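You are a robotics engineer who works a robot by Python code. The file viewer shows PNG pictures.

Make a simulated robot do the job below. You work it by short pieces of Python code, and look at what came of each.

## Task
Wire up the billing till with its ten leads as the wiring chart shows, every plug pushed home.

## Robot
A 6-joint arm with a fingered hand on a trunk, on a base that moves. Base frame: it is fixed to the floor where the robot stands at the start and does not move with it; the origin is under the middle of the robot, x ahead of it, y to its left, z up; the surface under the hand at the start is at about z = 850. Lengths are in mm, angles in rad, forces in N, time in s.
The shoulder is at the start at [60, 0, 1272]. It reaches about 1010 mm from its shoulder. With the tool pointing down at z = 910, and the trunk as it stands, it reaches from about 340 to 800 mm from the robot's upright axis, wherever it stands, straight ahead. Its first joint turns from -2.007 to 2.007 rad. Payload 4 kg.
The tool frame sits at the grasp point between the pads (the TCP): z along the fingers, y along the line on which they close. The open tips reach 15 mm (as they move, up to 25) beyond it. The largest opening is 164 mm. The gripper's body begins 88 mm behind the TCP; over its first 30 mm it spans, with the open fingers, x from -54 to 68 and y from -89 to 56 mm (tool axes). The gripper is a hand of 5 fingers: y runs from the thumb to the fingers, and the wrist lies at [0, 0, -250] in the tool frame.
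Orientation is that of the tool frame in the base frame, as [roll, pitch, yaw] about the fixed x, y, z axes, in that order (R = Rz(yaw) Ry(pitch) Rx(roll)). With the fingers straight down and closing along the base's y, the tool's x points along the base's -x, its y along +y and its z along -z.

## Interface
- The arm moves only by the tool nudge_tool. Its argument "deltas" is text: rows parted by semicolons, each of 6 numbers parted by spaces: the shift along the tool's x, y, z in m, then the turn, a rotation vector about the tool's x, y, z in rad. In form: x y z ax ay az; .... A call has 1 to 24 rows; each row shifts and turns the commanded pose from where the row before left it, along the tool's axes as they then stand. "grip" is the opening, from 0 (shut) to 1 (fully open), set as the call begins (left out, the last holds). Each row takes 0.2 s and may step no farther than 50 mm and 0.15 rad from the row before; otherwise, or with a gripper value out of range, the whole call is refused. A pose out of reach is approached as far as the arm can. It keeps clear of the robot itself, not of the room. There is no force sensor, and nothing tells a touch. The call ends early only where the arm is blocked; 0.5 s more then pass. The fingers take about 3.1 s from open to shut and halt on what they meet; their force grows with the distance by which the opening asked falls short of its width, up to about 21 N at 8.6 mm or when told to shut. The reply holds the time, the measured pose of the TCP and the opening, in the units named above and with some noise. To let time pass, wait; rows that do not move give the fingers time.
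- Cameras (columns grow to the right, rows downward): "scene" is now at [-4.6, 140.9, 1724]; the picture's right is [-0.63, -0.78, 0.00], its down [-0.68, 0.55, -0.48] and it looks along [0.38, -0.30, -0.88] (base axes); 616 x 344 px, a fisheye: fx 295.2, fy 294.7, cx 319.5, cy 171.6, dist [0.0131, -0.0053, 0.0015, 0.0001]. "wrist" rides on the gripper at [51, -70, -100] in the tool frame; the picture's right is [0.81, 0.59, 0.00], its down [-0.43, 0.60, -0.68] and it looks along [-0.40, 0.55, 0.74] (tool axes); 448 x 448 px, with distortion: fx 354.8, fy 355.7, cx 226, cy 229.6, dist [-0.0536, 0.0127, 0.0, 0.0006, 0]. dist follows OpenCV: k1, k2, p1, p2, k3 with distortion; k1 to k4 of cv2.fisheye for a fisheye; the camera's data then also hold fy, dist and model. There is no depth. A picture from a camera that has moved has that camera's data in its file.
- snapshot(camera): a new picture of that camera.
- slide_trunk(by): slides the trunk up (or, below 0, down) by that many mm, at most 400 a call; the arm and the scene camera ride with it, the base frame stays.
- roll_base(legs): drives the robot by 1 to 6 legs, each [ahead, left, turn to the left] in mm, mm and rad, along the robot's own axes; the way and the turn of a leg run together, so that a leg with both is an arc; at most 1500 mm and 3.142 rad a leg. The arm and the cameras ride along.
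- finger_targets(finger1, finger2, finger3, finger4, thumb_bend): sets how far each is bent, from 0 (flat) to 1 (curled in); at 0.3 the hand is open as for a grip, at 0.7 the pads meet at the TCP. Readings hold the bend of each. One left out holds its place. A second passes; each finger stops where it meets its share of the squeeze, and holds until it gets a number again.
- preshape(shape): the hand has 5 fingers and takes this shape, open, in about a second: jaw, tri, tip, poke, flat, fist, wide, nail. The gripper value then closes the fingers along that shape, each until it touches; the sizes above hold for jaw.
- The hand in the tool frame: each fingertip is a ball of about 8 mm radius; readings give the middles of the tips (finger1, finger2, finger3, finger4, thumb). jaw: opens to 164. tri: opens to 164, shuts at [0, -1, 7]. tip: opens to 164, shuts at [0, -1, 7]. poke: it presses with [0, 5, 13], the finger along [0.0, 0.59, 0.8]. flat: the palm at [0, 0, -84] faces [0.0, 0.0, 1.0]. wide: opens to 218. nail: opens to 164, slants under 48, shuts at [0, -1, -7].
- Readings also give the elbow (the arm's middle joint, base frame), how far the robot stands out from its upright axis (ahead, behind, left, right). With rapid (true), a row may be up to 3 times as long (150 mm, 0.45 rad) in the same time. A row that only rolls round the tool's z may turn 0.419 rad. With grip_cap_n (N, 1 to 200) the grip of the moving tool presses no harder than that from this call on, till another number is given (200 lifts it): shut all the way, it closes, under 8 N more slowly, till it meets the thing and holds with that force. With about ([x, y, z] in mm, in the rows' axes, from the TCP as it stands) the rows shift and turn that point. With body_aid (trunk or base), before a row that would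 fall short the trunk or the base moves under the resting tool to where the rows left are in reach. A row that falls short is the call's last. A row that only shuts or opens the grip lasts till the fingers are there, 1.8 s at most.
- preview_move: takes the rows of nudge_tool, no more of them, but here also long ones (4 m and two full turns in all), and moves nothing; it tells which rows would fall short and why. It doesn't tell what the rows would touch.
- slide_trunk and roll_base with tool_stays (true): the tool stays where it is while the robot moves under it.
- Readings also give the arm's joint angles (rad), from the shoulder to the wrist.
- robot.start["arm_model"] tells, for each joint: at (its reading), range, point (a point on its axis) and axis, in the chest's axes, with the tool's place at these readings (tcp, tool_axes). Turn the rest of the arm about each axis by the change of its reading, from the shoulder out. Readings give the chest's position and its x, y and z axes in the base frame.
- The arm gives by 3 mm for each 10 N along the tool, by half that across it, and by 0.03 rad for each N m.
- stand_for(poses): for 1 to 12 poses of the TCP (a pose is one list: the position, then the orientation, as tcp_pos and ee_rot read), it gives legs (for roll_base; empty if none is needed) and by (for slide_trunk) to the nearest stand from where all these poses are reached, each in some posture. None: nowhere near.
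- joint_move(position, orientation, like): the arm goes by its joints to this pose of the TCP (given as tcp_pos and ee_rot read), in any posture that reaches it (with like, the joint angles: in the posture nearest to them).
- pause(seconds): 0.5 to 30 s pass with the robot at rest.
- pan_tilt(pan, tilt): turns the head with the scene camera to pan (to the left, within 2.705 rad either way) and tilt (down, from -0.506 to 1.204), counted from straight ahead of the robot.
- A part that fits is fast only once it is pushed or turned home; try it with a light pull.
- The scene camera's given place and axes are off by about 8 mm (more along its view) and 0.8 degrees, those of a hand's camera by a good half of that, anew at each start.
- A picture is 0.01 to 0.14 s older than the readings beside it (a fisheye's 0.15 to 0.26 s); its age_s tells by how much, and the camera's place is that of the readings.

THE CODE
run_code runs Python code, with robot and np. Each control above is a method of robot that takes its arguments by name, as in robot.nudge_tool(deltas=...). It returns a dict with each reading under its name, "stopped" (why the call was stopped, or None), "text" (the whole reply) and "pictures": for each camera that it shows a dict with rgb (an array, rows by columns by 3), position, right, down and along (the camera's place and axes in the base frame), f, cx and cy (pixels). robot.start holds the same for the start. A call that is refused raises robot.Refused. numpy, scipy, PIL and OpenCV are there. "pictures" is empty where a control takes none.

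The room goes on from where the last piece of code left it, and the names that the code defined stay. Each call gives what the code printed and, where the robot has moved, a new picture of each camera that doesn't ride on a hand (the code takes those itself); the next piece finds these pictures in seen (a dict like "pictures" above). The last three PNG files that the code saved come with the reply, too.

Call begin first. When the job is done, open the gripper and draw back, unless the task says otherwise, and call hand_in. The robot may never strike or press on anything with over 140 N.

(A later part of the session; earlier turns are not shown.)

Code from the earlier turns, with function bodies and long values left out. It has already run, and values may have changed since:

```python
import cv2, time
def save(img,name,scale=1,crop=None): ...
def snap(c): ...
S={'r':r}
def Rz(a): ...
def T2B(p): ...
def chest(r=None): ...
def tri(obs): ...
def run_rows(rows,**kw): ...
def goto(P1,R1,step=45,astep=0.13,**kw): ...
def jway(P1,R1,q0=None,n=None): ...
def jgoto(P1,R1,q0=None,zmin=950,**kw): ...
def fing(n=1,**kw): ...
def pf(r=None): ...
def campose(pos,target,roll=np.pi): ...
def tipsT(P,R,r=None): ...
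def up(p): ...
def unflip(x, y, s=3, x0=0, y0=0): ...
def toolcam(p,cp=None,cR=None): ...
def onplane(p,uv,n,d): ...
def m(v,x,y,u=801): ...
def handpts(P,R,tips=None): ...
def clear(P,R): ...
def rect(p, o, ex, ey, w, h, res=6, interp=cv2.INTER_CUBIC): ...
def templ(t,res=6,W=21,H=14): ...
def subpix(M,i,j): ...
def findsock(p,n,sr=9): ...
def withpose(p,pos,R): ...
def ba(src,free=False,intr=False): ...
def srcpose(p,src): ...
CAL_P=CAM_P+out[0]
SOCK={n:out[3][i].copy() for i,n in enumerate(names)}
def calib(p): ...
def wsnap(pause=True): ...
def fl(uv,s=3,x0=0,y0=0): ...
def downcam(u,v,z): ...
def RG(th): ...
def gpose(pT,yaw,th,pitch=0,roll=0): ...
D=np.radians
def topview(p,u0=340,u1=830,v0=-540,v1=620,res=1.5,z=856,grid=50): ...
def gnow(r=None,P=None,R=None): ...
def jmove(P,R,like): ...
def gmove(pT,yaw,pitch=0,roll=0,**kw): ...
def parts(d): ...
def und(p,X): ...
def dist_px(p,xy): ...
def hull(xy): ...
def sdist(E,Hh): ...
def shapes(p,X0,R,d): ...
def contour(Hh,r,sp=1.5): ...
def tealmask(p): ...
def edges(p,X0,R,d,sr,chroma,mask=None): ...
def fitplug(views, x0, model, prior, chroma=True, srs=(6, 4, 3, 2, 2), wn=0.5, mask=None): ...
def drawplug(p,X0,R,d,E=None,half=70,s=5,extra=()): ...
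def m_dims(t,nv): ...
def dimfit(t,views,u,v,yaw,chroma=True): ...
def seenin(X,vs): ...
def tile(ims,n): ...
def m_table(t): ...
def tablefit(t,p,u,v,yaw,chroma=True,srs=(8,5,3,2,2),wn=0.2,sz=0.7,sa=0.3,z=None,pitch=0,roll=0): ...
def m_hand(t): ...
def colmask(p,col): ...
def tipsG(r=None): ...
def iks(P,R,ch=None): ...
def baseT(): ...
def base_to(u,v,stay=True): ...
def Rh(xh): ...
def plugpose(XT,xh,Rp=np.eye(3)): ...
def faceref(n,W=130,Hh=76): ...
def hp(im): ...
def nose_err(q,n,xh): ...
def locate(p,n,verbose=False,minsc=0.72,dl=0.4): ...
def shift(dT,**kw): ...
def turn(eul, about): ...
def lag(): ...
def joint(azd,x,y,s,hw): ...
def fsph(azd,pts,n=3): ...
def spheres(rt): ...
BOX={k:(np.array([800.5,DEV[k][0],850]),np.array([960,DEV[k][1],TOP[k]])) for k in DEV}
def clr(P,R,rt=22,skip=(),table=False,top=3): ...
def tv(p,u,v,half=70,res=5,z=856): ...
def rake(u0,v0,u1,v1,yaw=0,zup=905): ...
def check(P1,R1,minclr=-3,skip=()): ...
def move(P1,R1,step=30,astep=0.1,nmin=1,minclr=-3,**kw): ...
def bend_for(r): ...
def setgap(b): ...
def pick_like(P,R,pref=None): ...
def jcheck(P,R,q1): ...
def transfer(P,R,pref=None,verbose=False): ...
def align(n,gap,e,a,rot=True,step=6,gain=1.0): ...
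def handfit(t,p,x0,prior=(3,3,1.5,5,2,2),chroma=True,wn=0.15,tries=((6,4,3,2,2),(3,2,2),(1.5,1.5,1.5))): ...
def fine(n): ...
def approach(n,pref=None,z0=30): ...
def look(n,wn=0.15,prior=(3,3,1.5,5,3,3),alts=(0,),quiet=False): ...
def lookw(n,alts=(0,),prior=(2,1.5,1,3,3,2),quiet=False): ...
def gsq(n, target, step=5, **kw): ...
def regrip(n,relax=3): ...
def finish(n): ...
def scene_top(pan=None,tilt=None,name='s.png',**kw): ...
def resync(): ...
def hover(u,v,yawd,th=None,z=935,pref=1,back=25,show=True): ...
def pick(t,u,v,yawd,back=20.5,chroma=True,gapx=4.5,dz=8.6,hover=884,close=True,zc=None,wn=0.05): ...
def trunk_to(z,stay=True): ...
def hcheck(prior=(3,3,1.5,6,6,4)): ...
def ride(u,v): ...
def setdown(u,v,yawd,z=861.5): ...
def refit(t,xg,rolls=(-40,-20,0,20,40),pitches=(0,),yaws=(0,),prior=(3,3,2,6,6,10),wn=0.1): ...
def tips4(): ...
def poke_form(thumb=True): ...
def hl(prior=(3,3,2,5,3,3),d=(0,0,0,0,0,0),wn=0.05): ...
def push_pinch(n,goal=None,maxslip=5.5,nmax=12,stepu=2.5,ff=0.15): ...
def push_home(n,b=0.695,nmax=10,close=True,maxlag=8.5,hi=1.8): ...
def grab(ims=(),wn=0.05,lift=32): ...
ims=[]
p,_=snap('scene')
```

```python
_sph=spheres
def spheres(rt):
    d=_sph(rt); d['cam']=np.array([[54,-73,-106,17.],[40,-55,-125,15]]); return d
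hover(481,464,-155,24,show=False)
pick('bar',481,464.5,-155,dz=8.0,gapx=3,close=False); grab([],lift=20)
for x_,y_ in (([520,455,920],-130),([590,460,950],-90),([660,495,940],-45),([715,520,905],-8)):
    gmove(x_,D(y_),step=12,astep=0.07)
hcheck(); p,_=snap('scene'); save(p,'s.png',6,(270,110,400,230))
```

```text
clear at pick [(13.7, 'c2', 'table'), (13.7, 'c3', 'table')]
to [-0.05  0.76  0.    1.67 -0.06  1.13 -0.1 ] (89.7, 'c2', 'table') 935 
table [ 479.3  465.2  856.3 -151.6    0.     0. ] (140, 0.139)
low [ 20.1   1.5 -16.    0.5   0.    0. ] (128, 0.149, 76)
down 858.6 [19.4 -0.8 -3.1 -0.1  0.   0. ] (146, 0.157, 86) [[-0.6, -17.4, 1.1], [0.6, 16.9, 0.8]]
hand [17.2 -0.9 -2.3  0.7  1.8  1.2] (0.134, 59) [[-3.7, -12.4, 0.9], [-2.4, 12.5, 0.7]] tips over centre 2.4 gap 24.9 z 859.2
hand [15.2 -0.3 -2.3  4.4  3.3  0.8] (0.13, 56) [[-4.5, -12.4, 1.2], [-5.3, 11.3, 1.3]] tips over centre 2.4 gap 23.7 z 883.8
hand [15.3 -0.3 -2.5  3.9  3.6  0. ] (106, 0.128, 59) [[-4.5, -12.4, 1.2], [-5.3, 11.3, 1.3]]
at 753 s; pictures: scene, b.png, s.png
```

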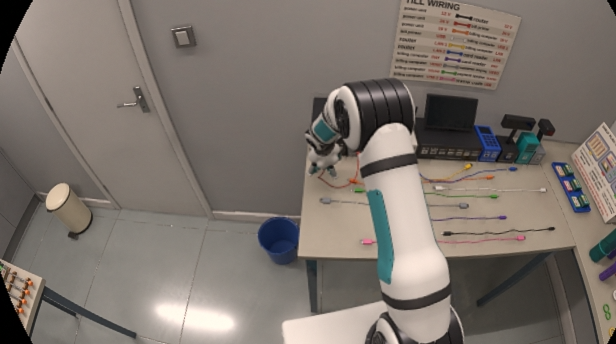

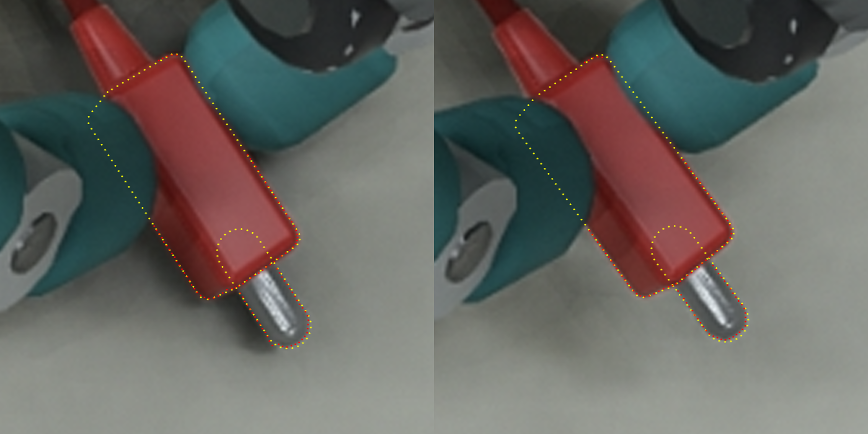

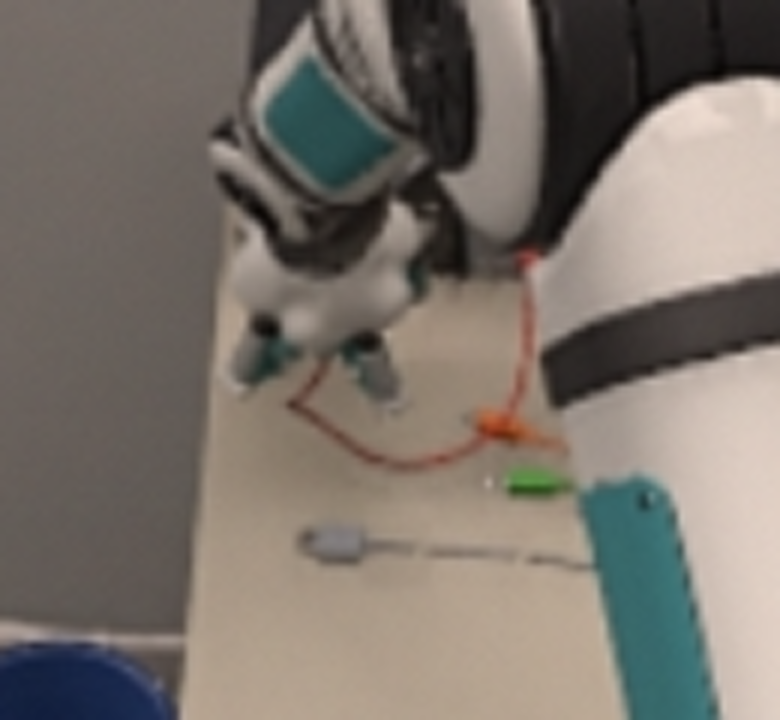

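```python
import inspect
names=[k for k,v in globals().items() if callable(v) and getattr(v,'__module__',None) in (None,'__main__',globals().get('__name__')) ]
print(BOX); print(gnow(), baseT(), S['r']['joint angles'], S['r']['chest position'], S['r']['bend'])
scene_top(); p=wsnap(); save(up(p),'a.png',1.8); save(S['sc'],'b.png',2)
```

```text
{'P': (array([800.5, 447. , 850. ]), array([ 960,  578, 1055])), 'B': (array([800.5, 303. , 850. ]), array([960, 437, 990])), 'R': (array([800.5, 168. , 850. ]), array([960, 293, 931])), 'C': (array([ 800.5, -121. ,  850. ]), array([960, 157, 935])), 'K': (array([ 800.5, -214. ,  850. ]), array([ 960, -133,  936])), 'D': (array([ 800.5, -319. ,  850. ]), array([ 960, -227,  931])), 'S': (array([ 800.5, -405. ,  850. ]), array([ 960, -331,  989])), 'N': (array([ 800.5, -483. ,  850. ]), array([ 960, -414,  936])), 'scanhead': (array([ 790, -475, 1000]), array([ 880, -420, 1080])), 'disphead': (array([ 830, -350, 1010]), array([ 880, -195, 1095])), 'monitor': (array([ 870, -100,  935]), array([ 950,  135, 1100])), 'tray': (array([ 600, -680,  850]), array([ 810, -570,  880])), 'poleN': (array([ 825, -465,  930]), array([ 860, -432, 1010])), 'poleD': (array([ 835, -287,  930]), array([ 865, -260, 1020]))}
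(array([714.688, 520.258, 905.089]), array([-7.975, -0.385, -0.115])) (array([  2.238, 341.675]), -0.002) [-0.066, 0.834, 0.0, 1.625, -0.567, 0.346, -2.183] [88.3, 330.9, 1219.0] [0.7, 0.76, 0.75, 0.7, 1.0]
at 754 s; pictures: scene, s.png, a.png, b.png
```

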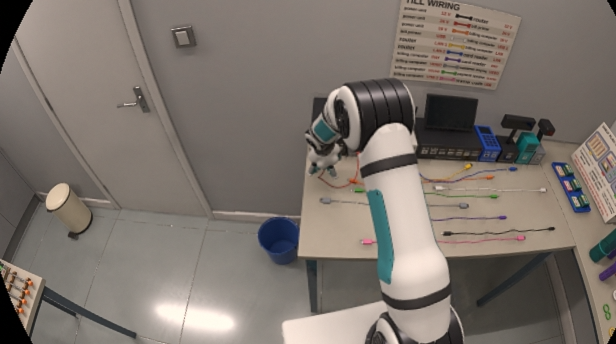

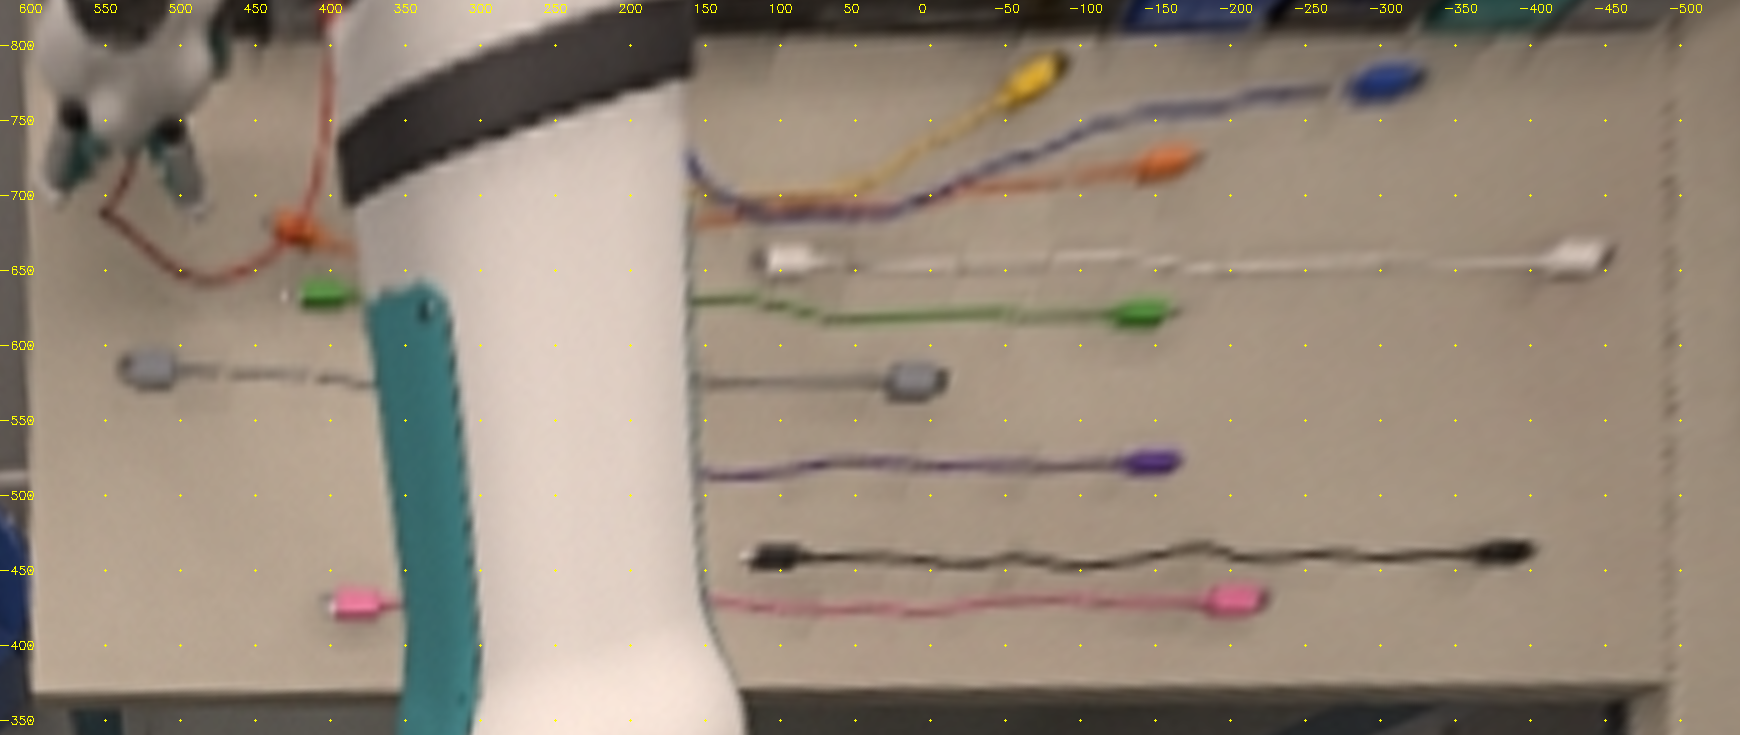

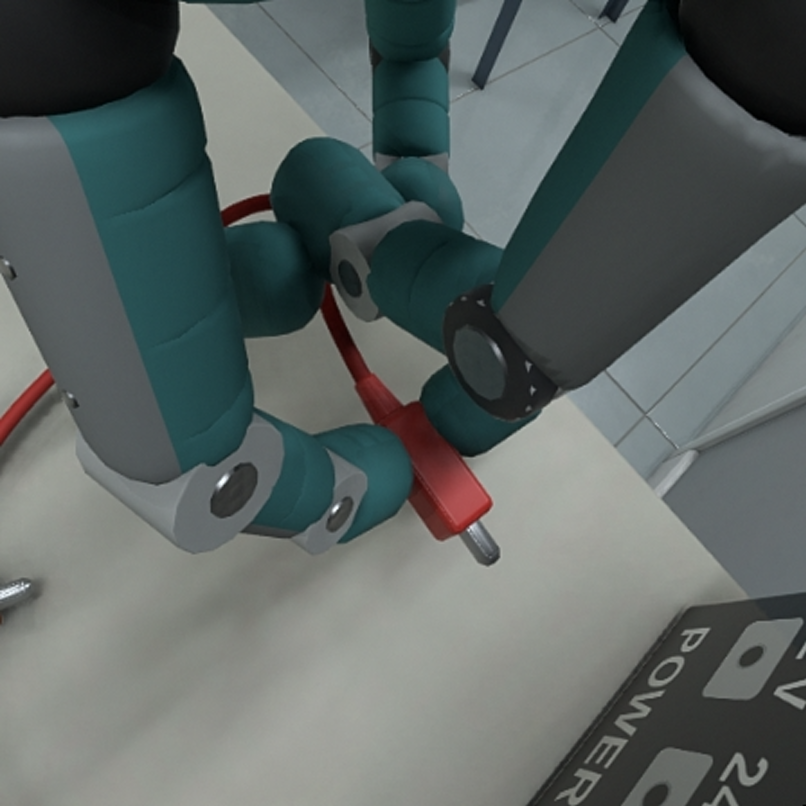

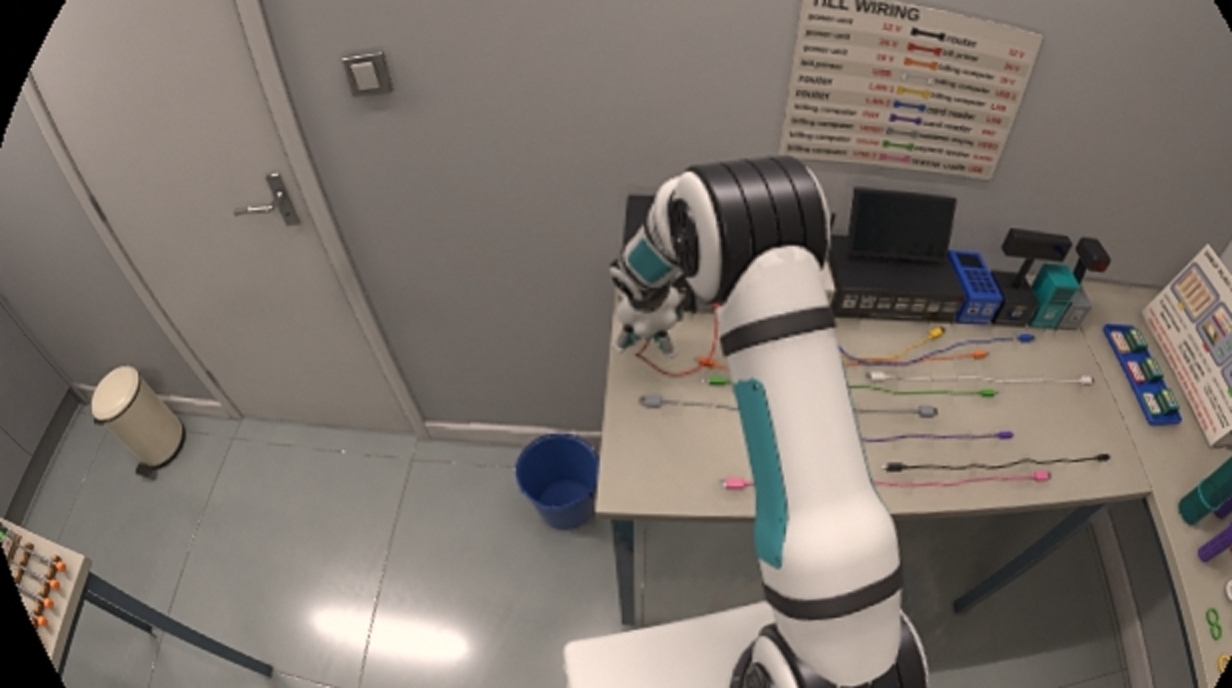

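```python
th0=S['th']
for th in (24,28,30,32,34,36):
    S['th']=D(th)
    for xh0,dep in ((15.3,6),(19,6),(35,10.2)):
        P,R=plugpose(SOCK['P24']+[dep-10.2,0,0],np.array([xh0,0,-2,0,0,0]))
        print(th,xh0,dep,clr(P,R,14,top=2))
    print('  table',clr(*gpose([730,520,859],0,S['th']),rt=22,table=True,top=2))
S['th']=th0; print(CAL_P)
```

```text
24 15.3 6 [(-13.1, 'cam', 'P'), (9.3, 'th', 'P')]
24 19 6 [(-9.4, 'cam', 'P'), (13.0, 'th', 'P')]
24 35 10.2 [(2.4, 'cam', 'P'), (24.8, 'th', 'P')]
  table [(13.7, 'c2', 'table'), (13.7, 'c3', 'table')]
28 15.3 6 [(-3.9, 'cam', 'P'), (12.2, 'f1', 'P')]
28 19 6 [(-0.2, 'cam', 'P'), (15.9, 'f1', 'P')]
28 35 10.2 [(11.6, 'cam', 'P'), (27.7, 'f1', 'P')]
  table [(10.0, 'c2', 'table'), (10.0, 'c3', 'table')]
30 15.3 6 [(0.7, 'cam', 'P'), (12.2, 'f1', 'P')]
30 19 6 [(4.4, 'cam', 'P'), (15.9, 'f1', 'P')]
30 35 10.2 [(16.2, 'cam', 'P'), (27.7, 'f1', 'P')]
  table [(8.1, 'c2', 'table'), (8.1, 'c3', 'table')]
32 15.3 6 [(5.3, 'cam', 'P'), (12.2, 'f1', 'P')]
32 19 6 [(9.0, 'cam', 'P'), (15.9, 'f1', 'P')]
32 35 10.2 [(20.8, 'cam', 'P'), (27.7, 'f1', 'P')]
  table [(6.2, 'c2', 'table'), (6.2, 'c3', 'table')]
34 15.3 6 [(9.9, 'cam', 'P'), (12.2, 'f1', 'P')]
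34 19 6 [(13.6, 'cam', 'P'), (15.9, 'f1', 'P')]
34 35 10.2 [(25.4, 'cam', 'P'), (27.7, 'f1', 'P')]
  table [(4.3, 'c2', 'table'), (4.3, 'c3', 'table')]
36 15.3 6 [(12.1, 'f1', 'P'), (12.1, 'f4', 'P')]
36 19 6 [(15.8, 'f1', 'P'), (15.8, 'f4', 'P')]
36 35 10.2 [(27.6, 'f1', 'P'), (27.6, 'f4', 'P')]
  table [(2.4, 'c2', 'table'), (2.4, 'c3', 'table')]
[  52.772  -66.457 -101.599]
at 754 s; pictures: none, as the robot has not moved
```

```python
gmove([732,520,890],D(-8),step=10)
setdown(732,520,-8)
gmove([730,520,895],D(-8),step=10)
S['th']=D(32.5); gmove([722,520,900],D(-4),step=10,astep=0.05)
p=wsnap(); S['p']=p; save(tv(p,720,520,70,5),'a.png'); save(up(p),'b.png',1.6)
```

```text
at 762 s; pictures: scene, a.png, b.png
```

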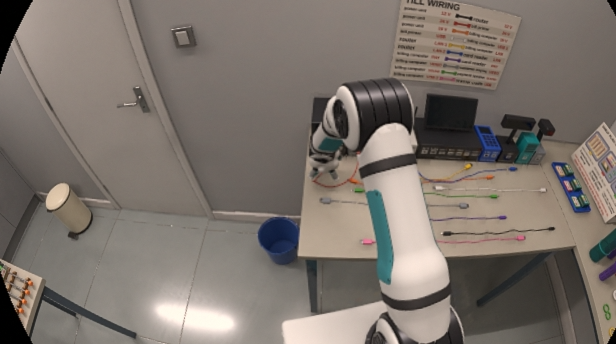

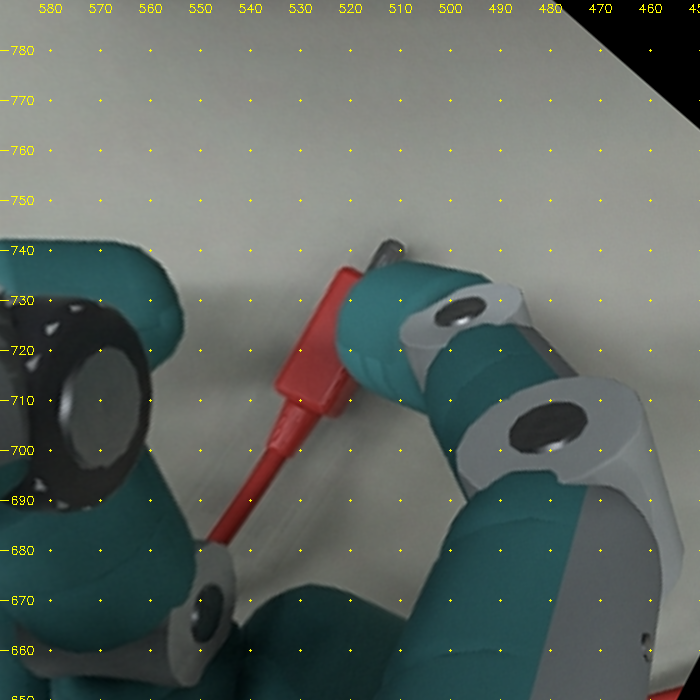

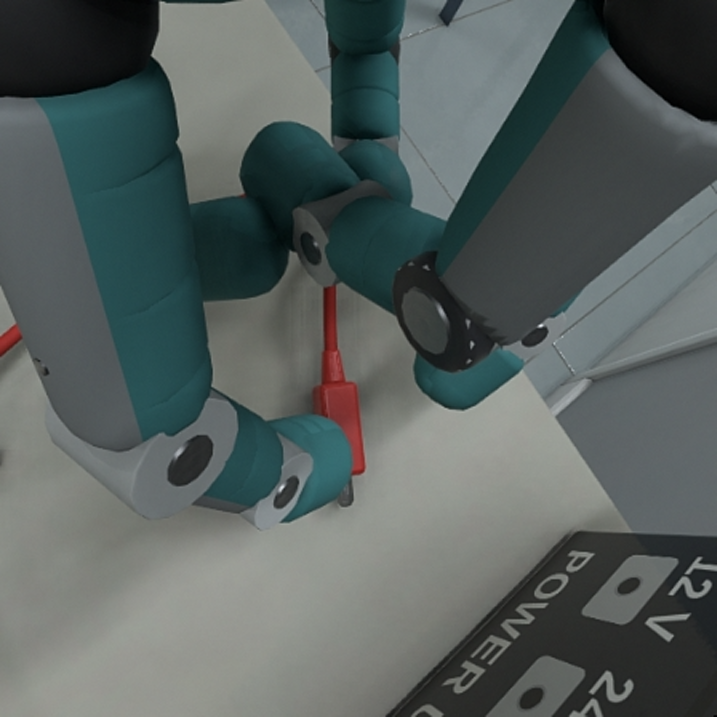

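```python
print(clr(*gpose([716,526,859],D(-32),S['th']),rt=22,table=True,top=3))
pick('bar',733,516,-32,back=20.5,dz=7.8,gapx=3,close=False)
print(S['r']['joint angles'],S['r']['bend'])
```

```text
[(5.7, 'c2', 'table'), (5.7, 'c3', 'table'), (21.3, 'th', 'table')]
table [733.7 516.2 856.7 -29.8   0.1  -0. ] (127, 0.207)
low [ 20.9  -0.7 -16.1  -0.3   0.    0. ] (103, 0.205, 59)
down 858.3 [19.7  0.5 -1.9 -0.5 -0.  -0. ] (42, 0.16, 32) [[-0.2, -18.4, 0.3], [0.3, 16.6, -0.3]]
[-0.176, 0.988, 0.0, 1.534, -1.08, 0.518, -1.264] [0.65, 0.76, 0.75, 0.65, 1.0]
at 768 s; pictures: scene, b.png
```

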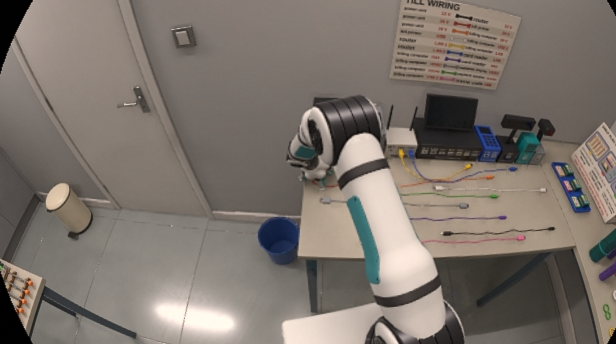

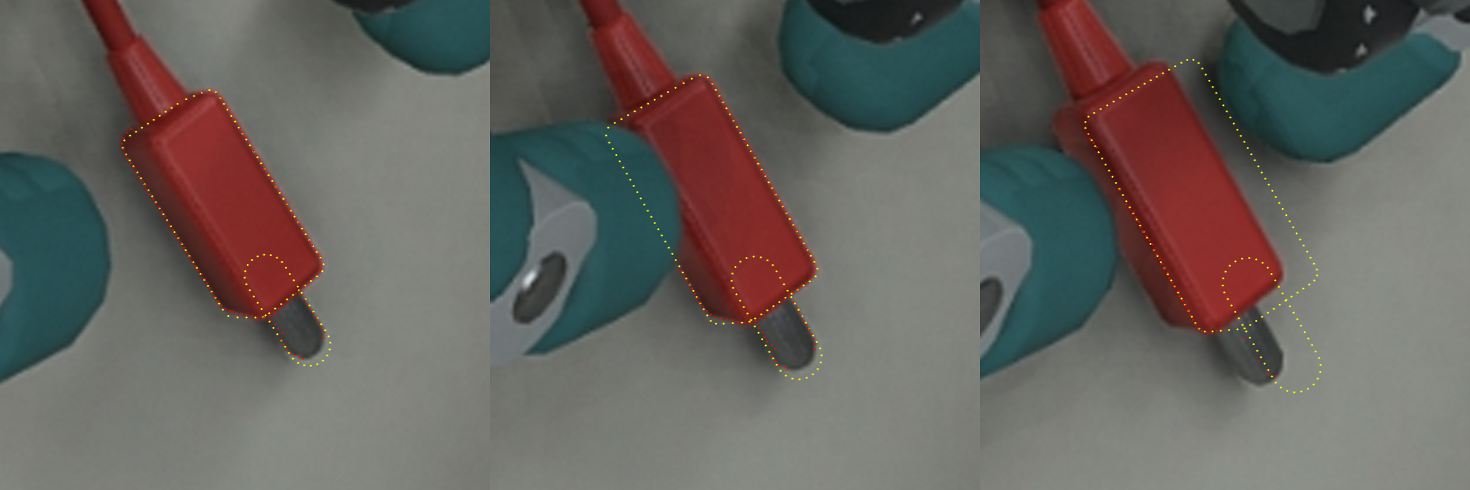

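```python
im=hl(prior=(3,3,1,5,2,3),d=(0,-3.5,0,0,0,0)); save(im,'a.png'); print(gnow())
```

```text
hand [17.7 -2.3 -2.2  0.5  2.3  1.3] (0.215, 71) [[-0.1, -17.1, 1.3], [0.2, 18.0, 1.4]] tips over centre 2.8 gap 35.1 z 859.7
(array([715.637, 524.796, 859.51 ]), array([-29.747,  -0.193,  -0.344]))
at 768 s; pictures: scene, a.png
```

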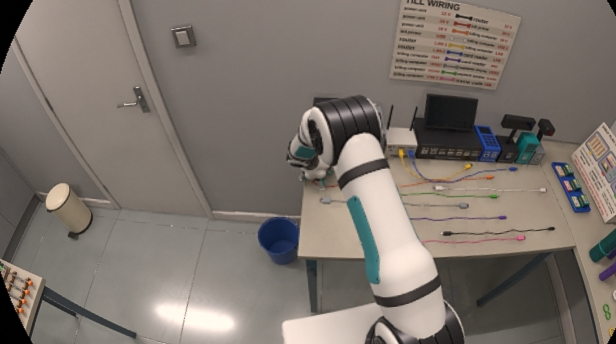

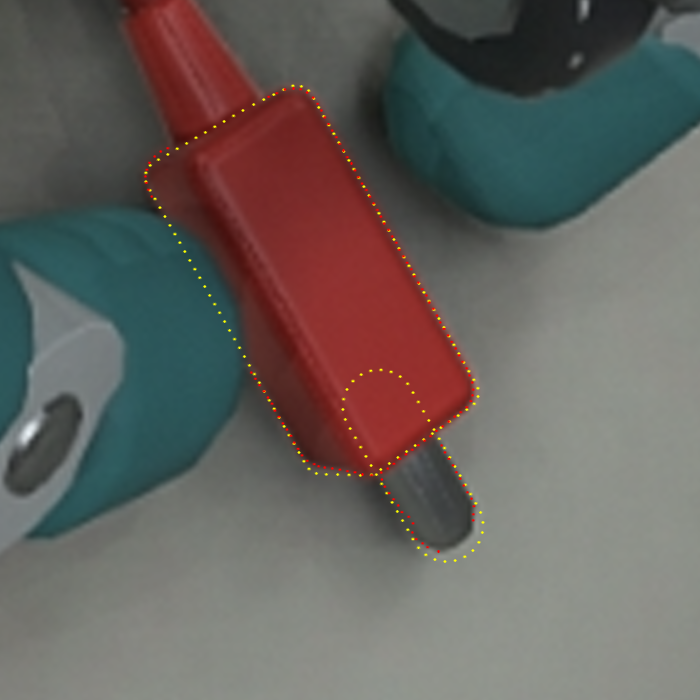

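```python
yw=D(-30); shift(Rz(yw)@np.array([-1.5,-2,0]),step=2)
S['xh']=S['xh']+[1.5,2,0,0,0,0]
grab()
```

```text
hand [17.7 -1.1 -2.   0.5  2.1  2.6] (0.251, 13) [[-3.5, -12.9, 2.4], [-4.9, 9.9, 2.3]] tips over centre 3.6 gap 22.8 z 858.3
hand [16.5 -0.9 -2.8  0.7  1.7  4.6] (0.259, 14) [[-5.0, -13.0, 0.4], [-5.8, 10.0, 1.6]] tips over centre 3.2 gap 23.0 z 895.7
at 776 s; pictures: scene, b.png
```

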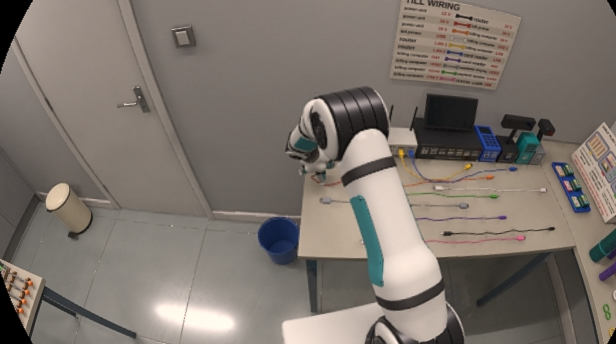

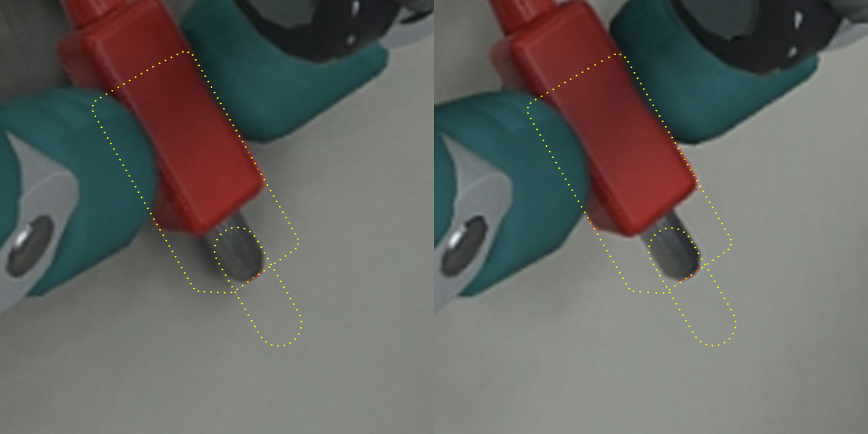

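```python
im=refit('bar',np.array([8,-1,-1,0,2,0]),rolls=(-10,0,10)); save(np.hstack([cv2.resize(up(S['p']),(700,700),interpolation=cv2.INTER_CUBIC),im]),'a.png')
for dep in (4,6):
    print(clr(*plugpose(SOCK['P24']+[dep-10.2,0,0],S['xh']*[1,1,1,1,1,0]),14,top=3))
```

```text
refit [ 8.  -0.8 -2.7  5.6  8.9  5.7] (96, 0.163, 47) [[-5.0, -13.0, 0.4], [-5.8, 10.0, 1.6]]
[(5.7, 'f4', 'P'), (8.3, 'f1', 'P'), (20.3, 'th', 'P')]
[(3.7, 'f4', 'P'), (6.3, 'f1', 'P'), (18.3, 'th', 'P')]
at 777 s; pictures: scene, a.png
```

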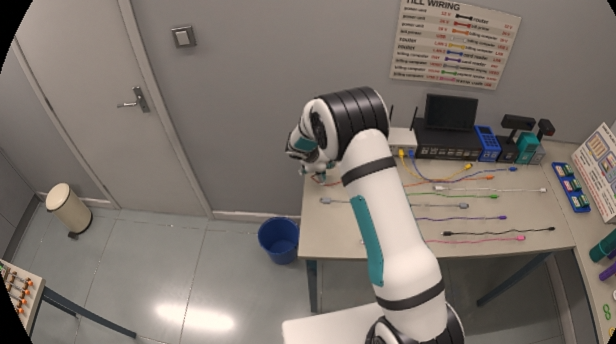

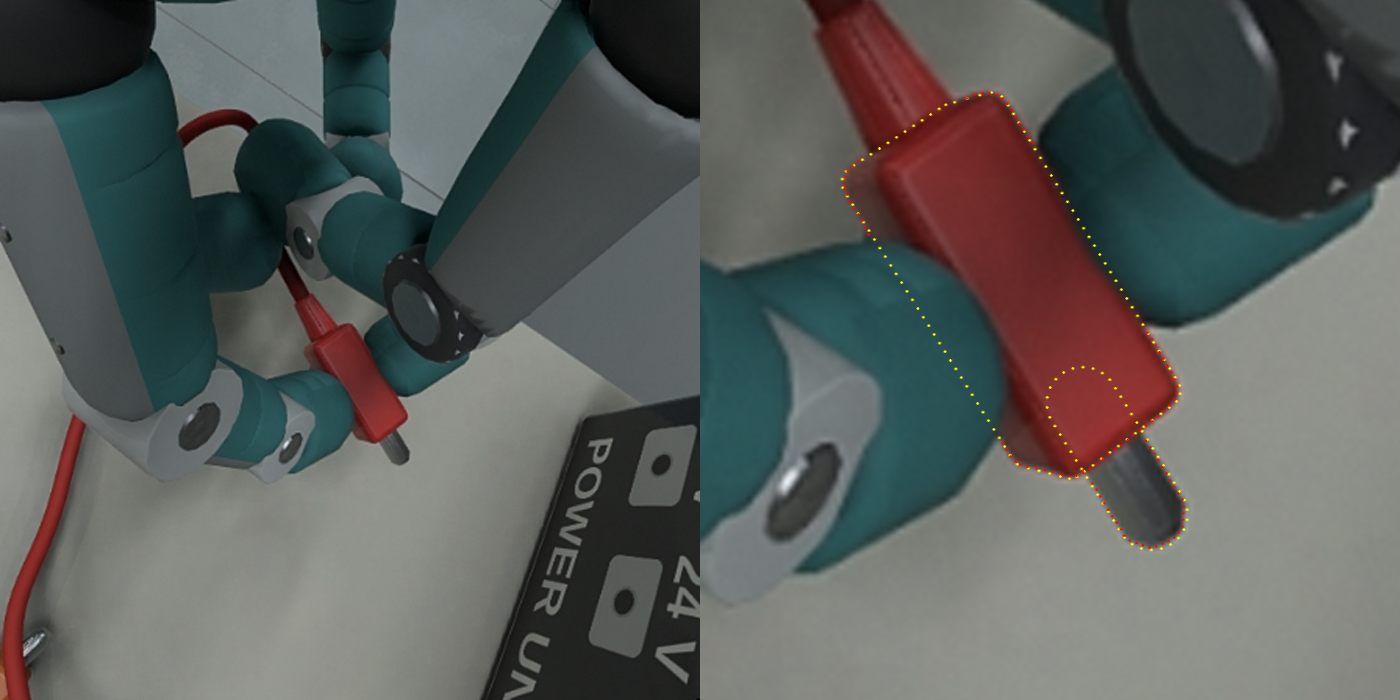

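```python
def chest_at(u,v,z):
    cp,cR=chest(); b=baseT()[0]; return (cp+T2B([u-b[0],v-b[1],z-cp[2]]),cR)
xh=S['xh']*[1,1,1,1,1,0]
for bv in (342,310,280):
  for z in (1000,1050,1100):
    ch=chest_at(2,bv,z)
    o=[]
    for P,R in (plugpose(SOCK['P24']+[-4,0,0],xh),gpose(SOCK['P24']+[-37,0,0],0,S['th'])):
        o.append([s.round(2).tolist() for s in iks(P,R,ch) if s[5]>0][:1])
    print(bv,z,o)
```

```text
342 1000 [[[-0.05, 0.56, 0.0, 1.6, -0.71, 0.38, -2.16]], [[-0.02, 0.54, 0.0, 1.57, -0.3, 0.5, -2.65]]]
342 1050 [[[-0.05, 0.64, 0.0, 1.62, -0.9, 0.32, -1.96]], [[-0.02, 0.6, 0.0, 1.6, -0.37, 0.41, -2.57]]]
342 1100 [[[-0.05, 0.72, 0.0, 1.62, -1.15, 0.27, -1.7]], [[-0.02, 0.68, 0.0, 1.61, -0.46, 0.32, -2.47]]]
310 1000 [[[-0.1, 0.59, 0.0, 1.55, -0.73, 0.42, -2.1]], [[-0.07, 0.56, 0.0, 1.53, -0.34, 0.53, -2.57]]]
310 1050 [[[-0.1, 0.66, 0.0, 1.57, -0.9, 0.36, -1.92]], [[-0.07, 0.63, 0.0, 1.56, -0.41, 0.44, -2.49]]]
310 1100 [[[-0.1, 0.74, 0.0, 1.58, -1.11, 0.31, -1.7]], [[-0.07, 0.7, 0.0, 1.58, -0.51, 0.36, -2.39]]]
280 1000 [[[-0.15, 0.62, 0.0, 1.51, -0.74, 0.46, -2.06]], [[-0.12, 0.59, 0.0, 1.49, -0.37, 0.56, -2.5]]]
280 1050 [[[-0.15, 0.69, 0.0, 1.53, -0.89, 0.4, -1.9]], [[-0.12, 0.65, 0.0, 1.52, -0.44, 0.47, -2.43]]]
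280 1100 [[[-0.15, 0.77, 0.0, 1.53, -1.07, 0.35, -1.71]], [[-0.12, 0.73, 0.0, 1.53, -0.53, 0.39, -2.33]]]
at 777 s; pictures: none, as the robot has not moved
```

```python
gmove([722,520,905],D(-8),step=10,astep=0.06); trunk_to(1040); resync(); hcheck(); print(S['r']['joint angles'])
approach('P24',1)
```

```text
hand [ 8.  -0.8 -3.1  5.7 10.2  5.9] (96, 0.154, 50) [[-5.0, -13.0, 0.4], [-5.7, 9.5, 2.5]]
[-0.089, 0.504, 0.0, 1.709, -0.567, 0.478, -2.218]
to [-0.09  0.43  0.    1.85 -1.07  0.32 -1.75] (53.5, 'c3', 'table') 907 
hand [ 8.  -0.7 -3.3  5.7 10.5  5.5] (95, 0.155, 49)
Traceback (most recent call last):
  File "code69", line 21, in approach
    P,R=plugpose(SOCK[n]+[-N-20,0,0],xh); move(P,R,step=12); fine(n)
                                                             ~~~~^^^
  File "code69", line 11, in fine
    e,a=look(n,0.1); align(n,10,e,a); e,a=look(n,0.1); align(n,2.5,e,a,rot=np.abs(a[:2]).max()>1.5,step=4); e,a=look(n,0.1)
        ~~~~^^^^^^^
  File "code70", line 7, in look
    S['xh'],im,st=best; q,inf=locate(p,n)
                              ~~~~~~^^^^^
  File "code50", line 6, in locate
    dv=SOCK[n][1]-SOCK[m_][1]
                  ~~~~^^^^
KeyError: 'save'
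at 787 s; pictures: scene
```

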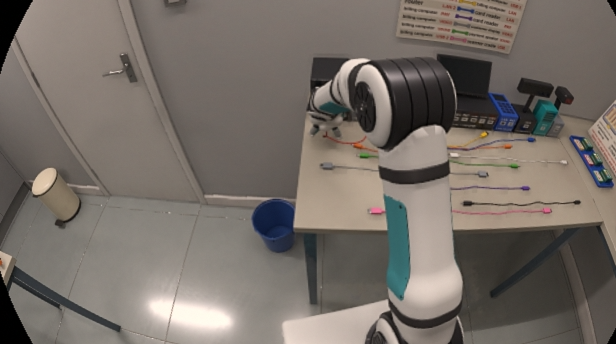

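```python
names=list(SOCK.keys()); fine('P24')
```

```text
hand [ 8.1 -0.7 -3.1  5.9 10.2  5.5] (0.161, 48) loc ([2.5, 1.7, 0.2], 16, 0.12) NOSE [-17.7   1.2   0.4] [ 0.2 -0.1  5.3] lag [-2.3 -1.1 -0.2] tips [-5.4 -1.8  1.4]
hand [ 8.1 -0.7 -3.1  5.9 10.3  5.2] (0.165, 47) loc ([1.8, 1.0, -0.3], 16, 0.13) NOSE [-9.9  0.1  0.1] [0.1 0.  4.1] lag [-2.3 -1.2 -0.4] tips [-5.4 -1.8  1.4]
hand [ 8.1 -0.8 -2.9  5.7  9.6  5.2] (0.161, 47) loc ([1.9, 1.9, -0.1], 16, 0.13) NOSE [-2.1 -1.  -0.8] [-0.1 -0.6  4.1] lag [-2.8 -0.3  0.8] tips [-5.4 -1.8  1.4]
hand [ 8.1 -0.8 -2.9  5.6  9.4  4.9] (0.149, 50) loc ([1.8, 0.9, -0.1], 16, 0.13) NOSE [-2.4  0.5  0.6] [-0.2 -0.8  3.9] lag [-2.4 -0.8  0.2] tips [-5.4 -1.8  1.4]
hand [ 8.1 -0.8 -2.8  5.6  9.3  5.1] (0.146, 50) loc ([2.2, 1.2, -0.6], 16, 0.14) NOSE [-2.6  0.5 -0.5] [-0.3 -0.9  4.1] lag [-1.7 -1.3  0.8] tips [-5.4 -1.8  1.4]
at 792 s; pictures: scene, b.png
```

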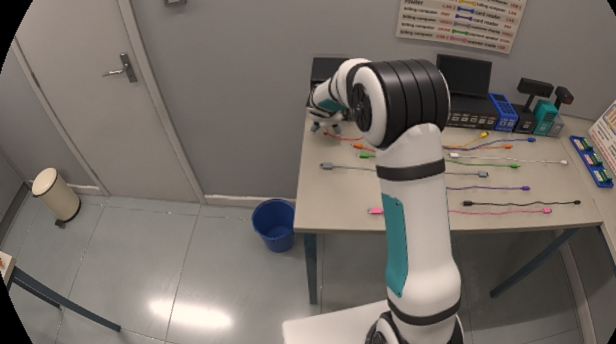

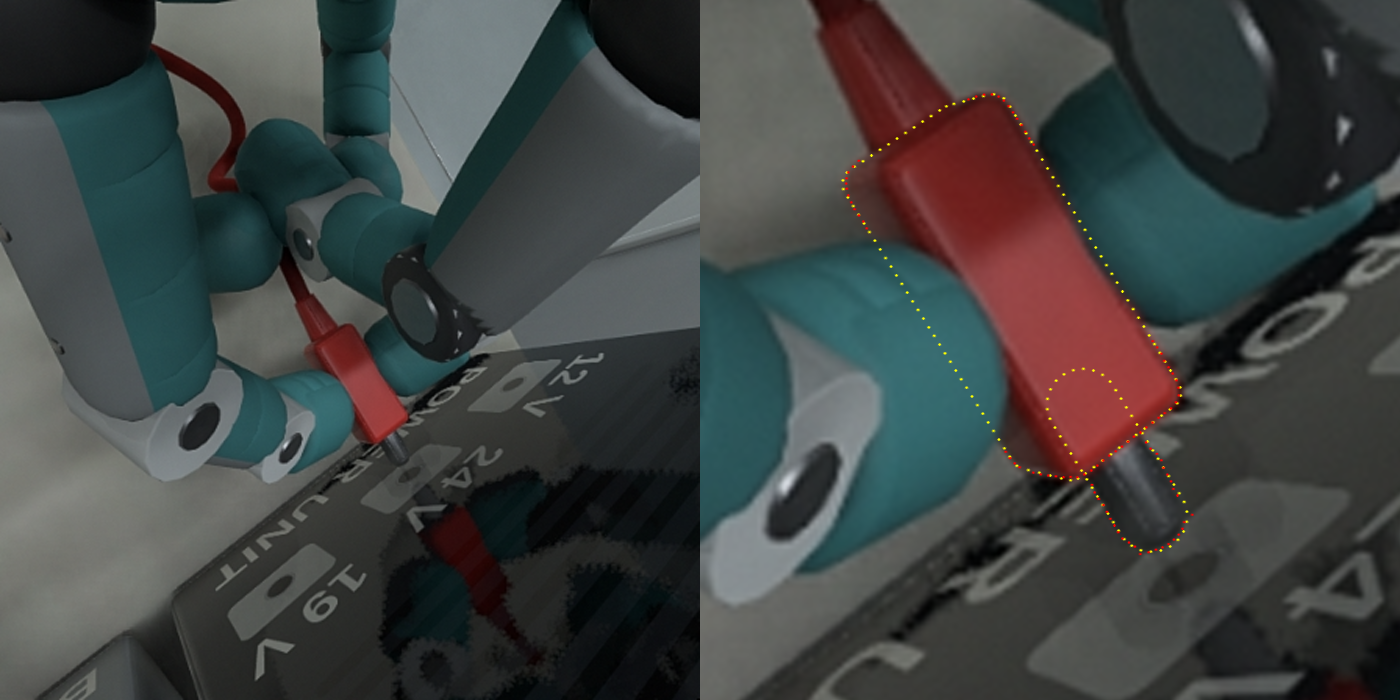

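```python
push_pinch('P24',goal=5.5,maxslip=2.0)
```

```text
hand [ 8.1 -0.8 -2.7  5.5  9.   4.8] (0.176, 46) loc ([2.0, 1.4, -0.0], 15, 0.12) NOSE [-0.3 -0.9 -0.3] [-0.3 -1.2  3.8] lag [-1.5 -0.2  1. ] tips [-5.4 -1.8  1.4]
hand [ 7.5 -0.5 -2.7  7.   8.5  5. ] (0.172, 42) loc ([2.4, 1.9, -0.5], 13, 0.11) NOSE [ 1.7  0.2 -0.3] [ 1.2 -1.7  3.7] lag [-1.7 -0.1  1. ] tips [-5.9 -2.   0.9]
hand [ 6.6 -0.8 -3.3  6.   9.6  5.2] (0.17, 43) loc ([2.0, 1.1, -0.5], 12, 0.12) NOSE [2.8 0.2 0. ] [ 0.1 -0.6  4.1] lag [-1.1 -0.2  0.4] tips [-6.5 -1.9  0.6]
hand [ 5.6 -1.3 -3.5  4.2 10.1  5.7] (0.15, 44) loc ([2.5, 1.6, -1.2], 12, 0.13) NOSE [ 3.6  0.4 -0.5] [-1.6 -0.2  4.9] lag [-0.3 -1.1  0.8] tips [-6.8 -2.2  0. ]
hand [ 4.6 -1.  -3.4  5.8  9.8  6.4] (0.166, 45) loc ([2.2, 1.2, -0.2], 12, 0.12) NOSE [ 4.5  0.3 -0.5] [-0.2 -0.4  5.4] lag [ 0.2 -0.8  1.1] tips [-7.2 -2.8  1. ]
hand [ 3.6 -1.3 -3.   5.3  8.8  6.5] (0.183, 46) loc ([2.2, 1.4, -0.1], 10, 0.12) NOSE [ 5.1  0.3 -0.5] [-0.6 -1.4  5.5] lag [ 1.1 -1.1  1.7] tips [-8.5 -2.3  0.6]
hand [ 2.2 -1.6 -3.2  5.3  9.6  6.8] (0.167, 44) loc ([2.5, 0.7, -1.0], 10, 0.14) NOSE [ 5.6  0.2 -0.1] [-0.6 -0.6  5.8] lag [ 0.7 -1.2  1.3] tips [-9.5 -2.9  0.3]
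slip 1.7
at 800 s; pictures: scene, b.png
```

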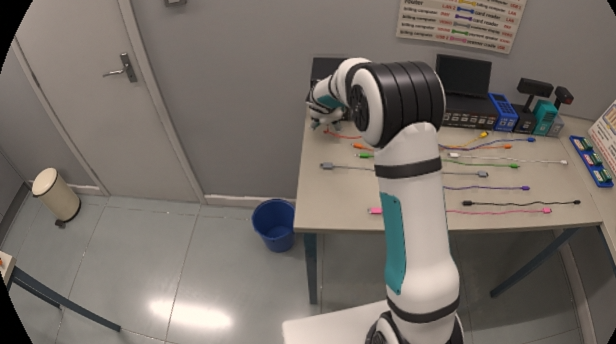

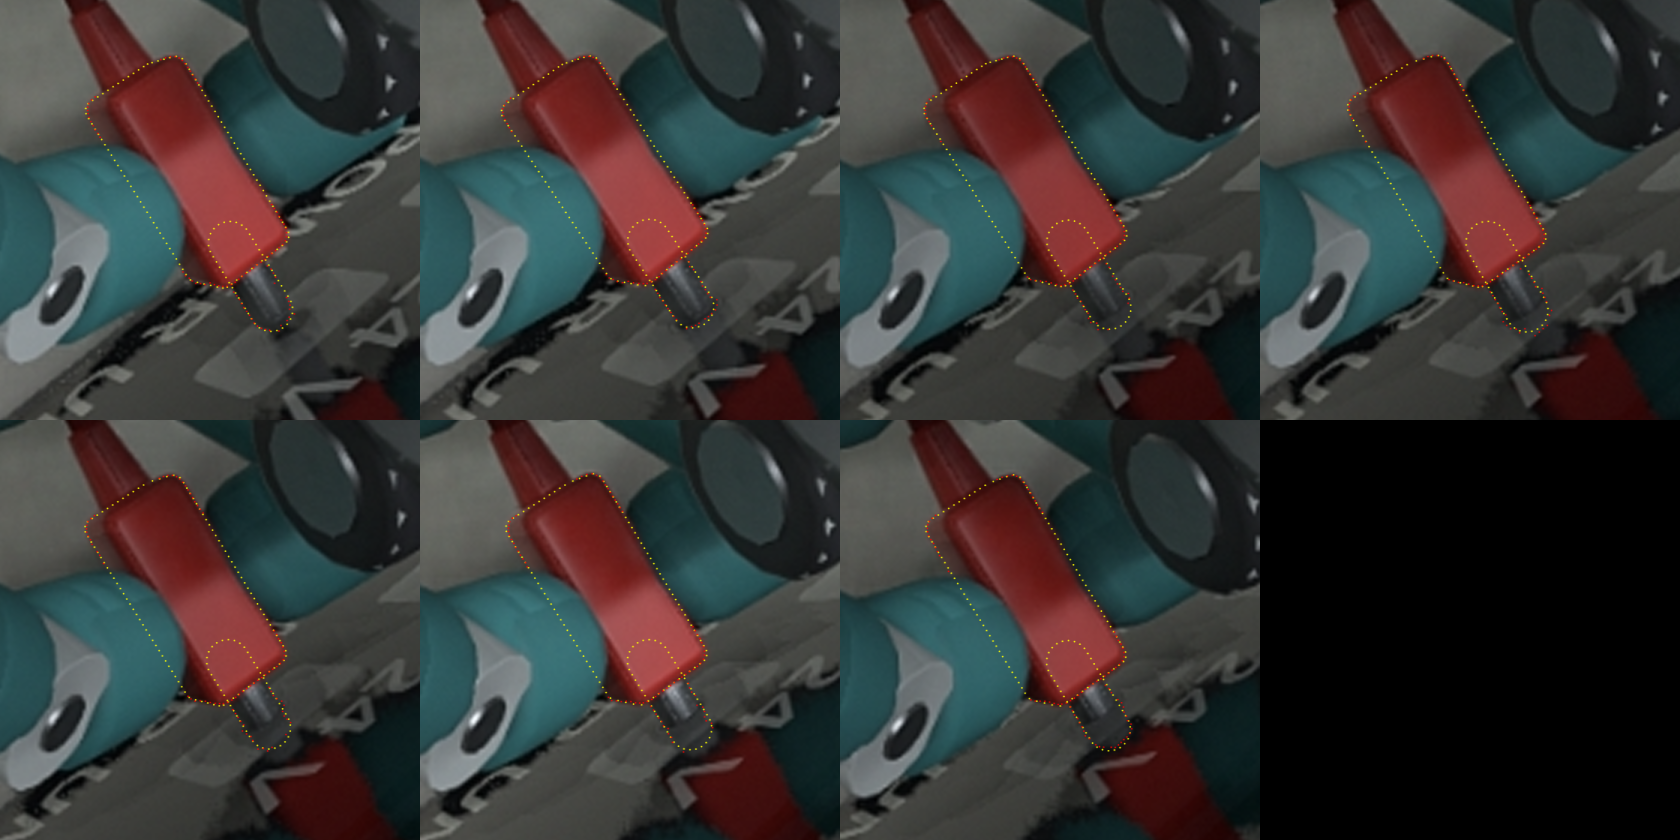

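```python
ims=regrip('P24',5); save(np.hstack(ims),'a.png',0.7)
if S['depth']>4: print(push_home('P24'))
```

```text
hand [13.2  0.2 -5.6  5.5 11.9  5.5] (0.143, 78) loc ([2.5, 0.3, 0.6], 11, 0.14) NOSE [ 5.7  0.2 -0.3] [-0.4  1.6  4.6] lag [-1.  -0.5  0.8] tips [-0.7  0.2  0.8] 29.8
hand [36.  -0.4 -0.  -0.6  1.5  5.3] (0.135, 113) loc ([2.4, 0.8, -0.2], 11, 0.15) NOSE [ 5.6 -0.1  0.1] [-0.6  1.4  5.1] lag [-1.9 -0.9  0.3] tips [-0.7  0.2  0.8] 29.8
hand [35.9 -0.6 -0.1 -0.1  1.4  5.3] (0.136, 112) loc ([2.4, 0.7, -0.1], 11, 0.14) NOSE [ 5.6 -0.1  0.1] [-0.1  1.2  5.1] lag [-1.9 -1.   0.2] tips [-1.8 -0.2 -0.9] 20.3
hand [33.1 -0.5  0.1  0.4  1.   5.2] (0.12, 99) loc ([2.2, 0.9, -0.2], 13, 0.13) NOSE [ 5.7  0.  -0. ] [0.3 0.9 4.9] lag [-0.6 -1.1  0.8] tips [-0.2 -0.7 -0.6] 19.2
hand [31.2 -0.2  0.3  1.8  0.5  5. ] (0.123, 92) loc ([2.3, 1.0, -1.0], 13, 0.14) NOSE [ 5.6 -0.   0.1] [1.8 0.5 4.7] lag [ 0.5 -0.4  0.9] tips [-0.9 -0.7 -0.5] 19.3
hand [27.5 -1.5  1.6  1.8 -2.1  5.3] (0.133, 89) loc ([2.4, 1.5, -0.4], 13, 0.13) NOSE [ 5.6 -0.1  0.5] [ 1.8 -2.   5. ] lag [-0.1 -1.1  2.3] tips [-3.2 -0.4 -2. ] 20.9
hand [26.8 -1.4  1.5 -3.5 -0.2  3.9] (0.145, 82) loc ([1.5, 1.4, -0.5], 13, 0.11) NOSE [ 5.7 -0.4  0.7] [-3.5  0.1  3.6] lag [ 2.  -1.2  2.5] tips [-2.8  1.9 -2.3] 21.5
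hand [23.3 -1.6  1.   3.8  0.7  2.7] (0.14, 67) loc ([2.0, 0.9, -1.1], 14, 0.13) NOSE [ 6.4 -0.2  0.7] [3.8 0.9 2.4] lag [ 0.8 -1.2  2.2] tips [-0.7 -2.7 -1.2] 22.2
hand [22.9 -2.   1.4  3.2  0.7  1.3] (0.18, 59) loc ([2.2, 0.9, -1.5], 13, 0.13) NOSE [ 8.2 -0.3  1.1] [3.1 1.  1. ] lag [ 1.6 -0.8  2.1] tips [-1.3 -3.3 -1.1] 22.1
hand [18.2 -1.  -0.5  0.2  0.5  3.8] (0.253, 39) loc ([2.0, 0.6, -1.5], 9, 0.16) NOSE [10.   0.2  0.5] [0.1 0.4 3.7] lag [-1.9 -0.   0.9] tips [ 2.9 -0.8  0.1] 25.4
1
at 818 s; pictures: scene, a.png, b.png
```

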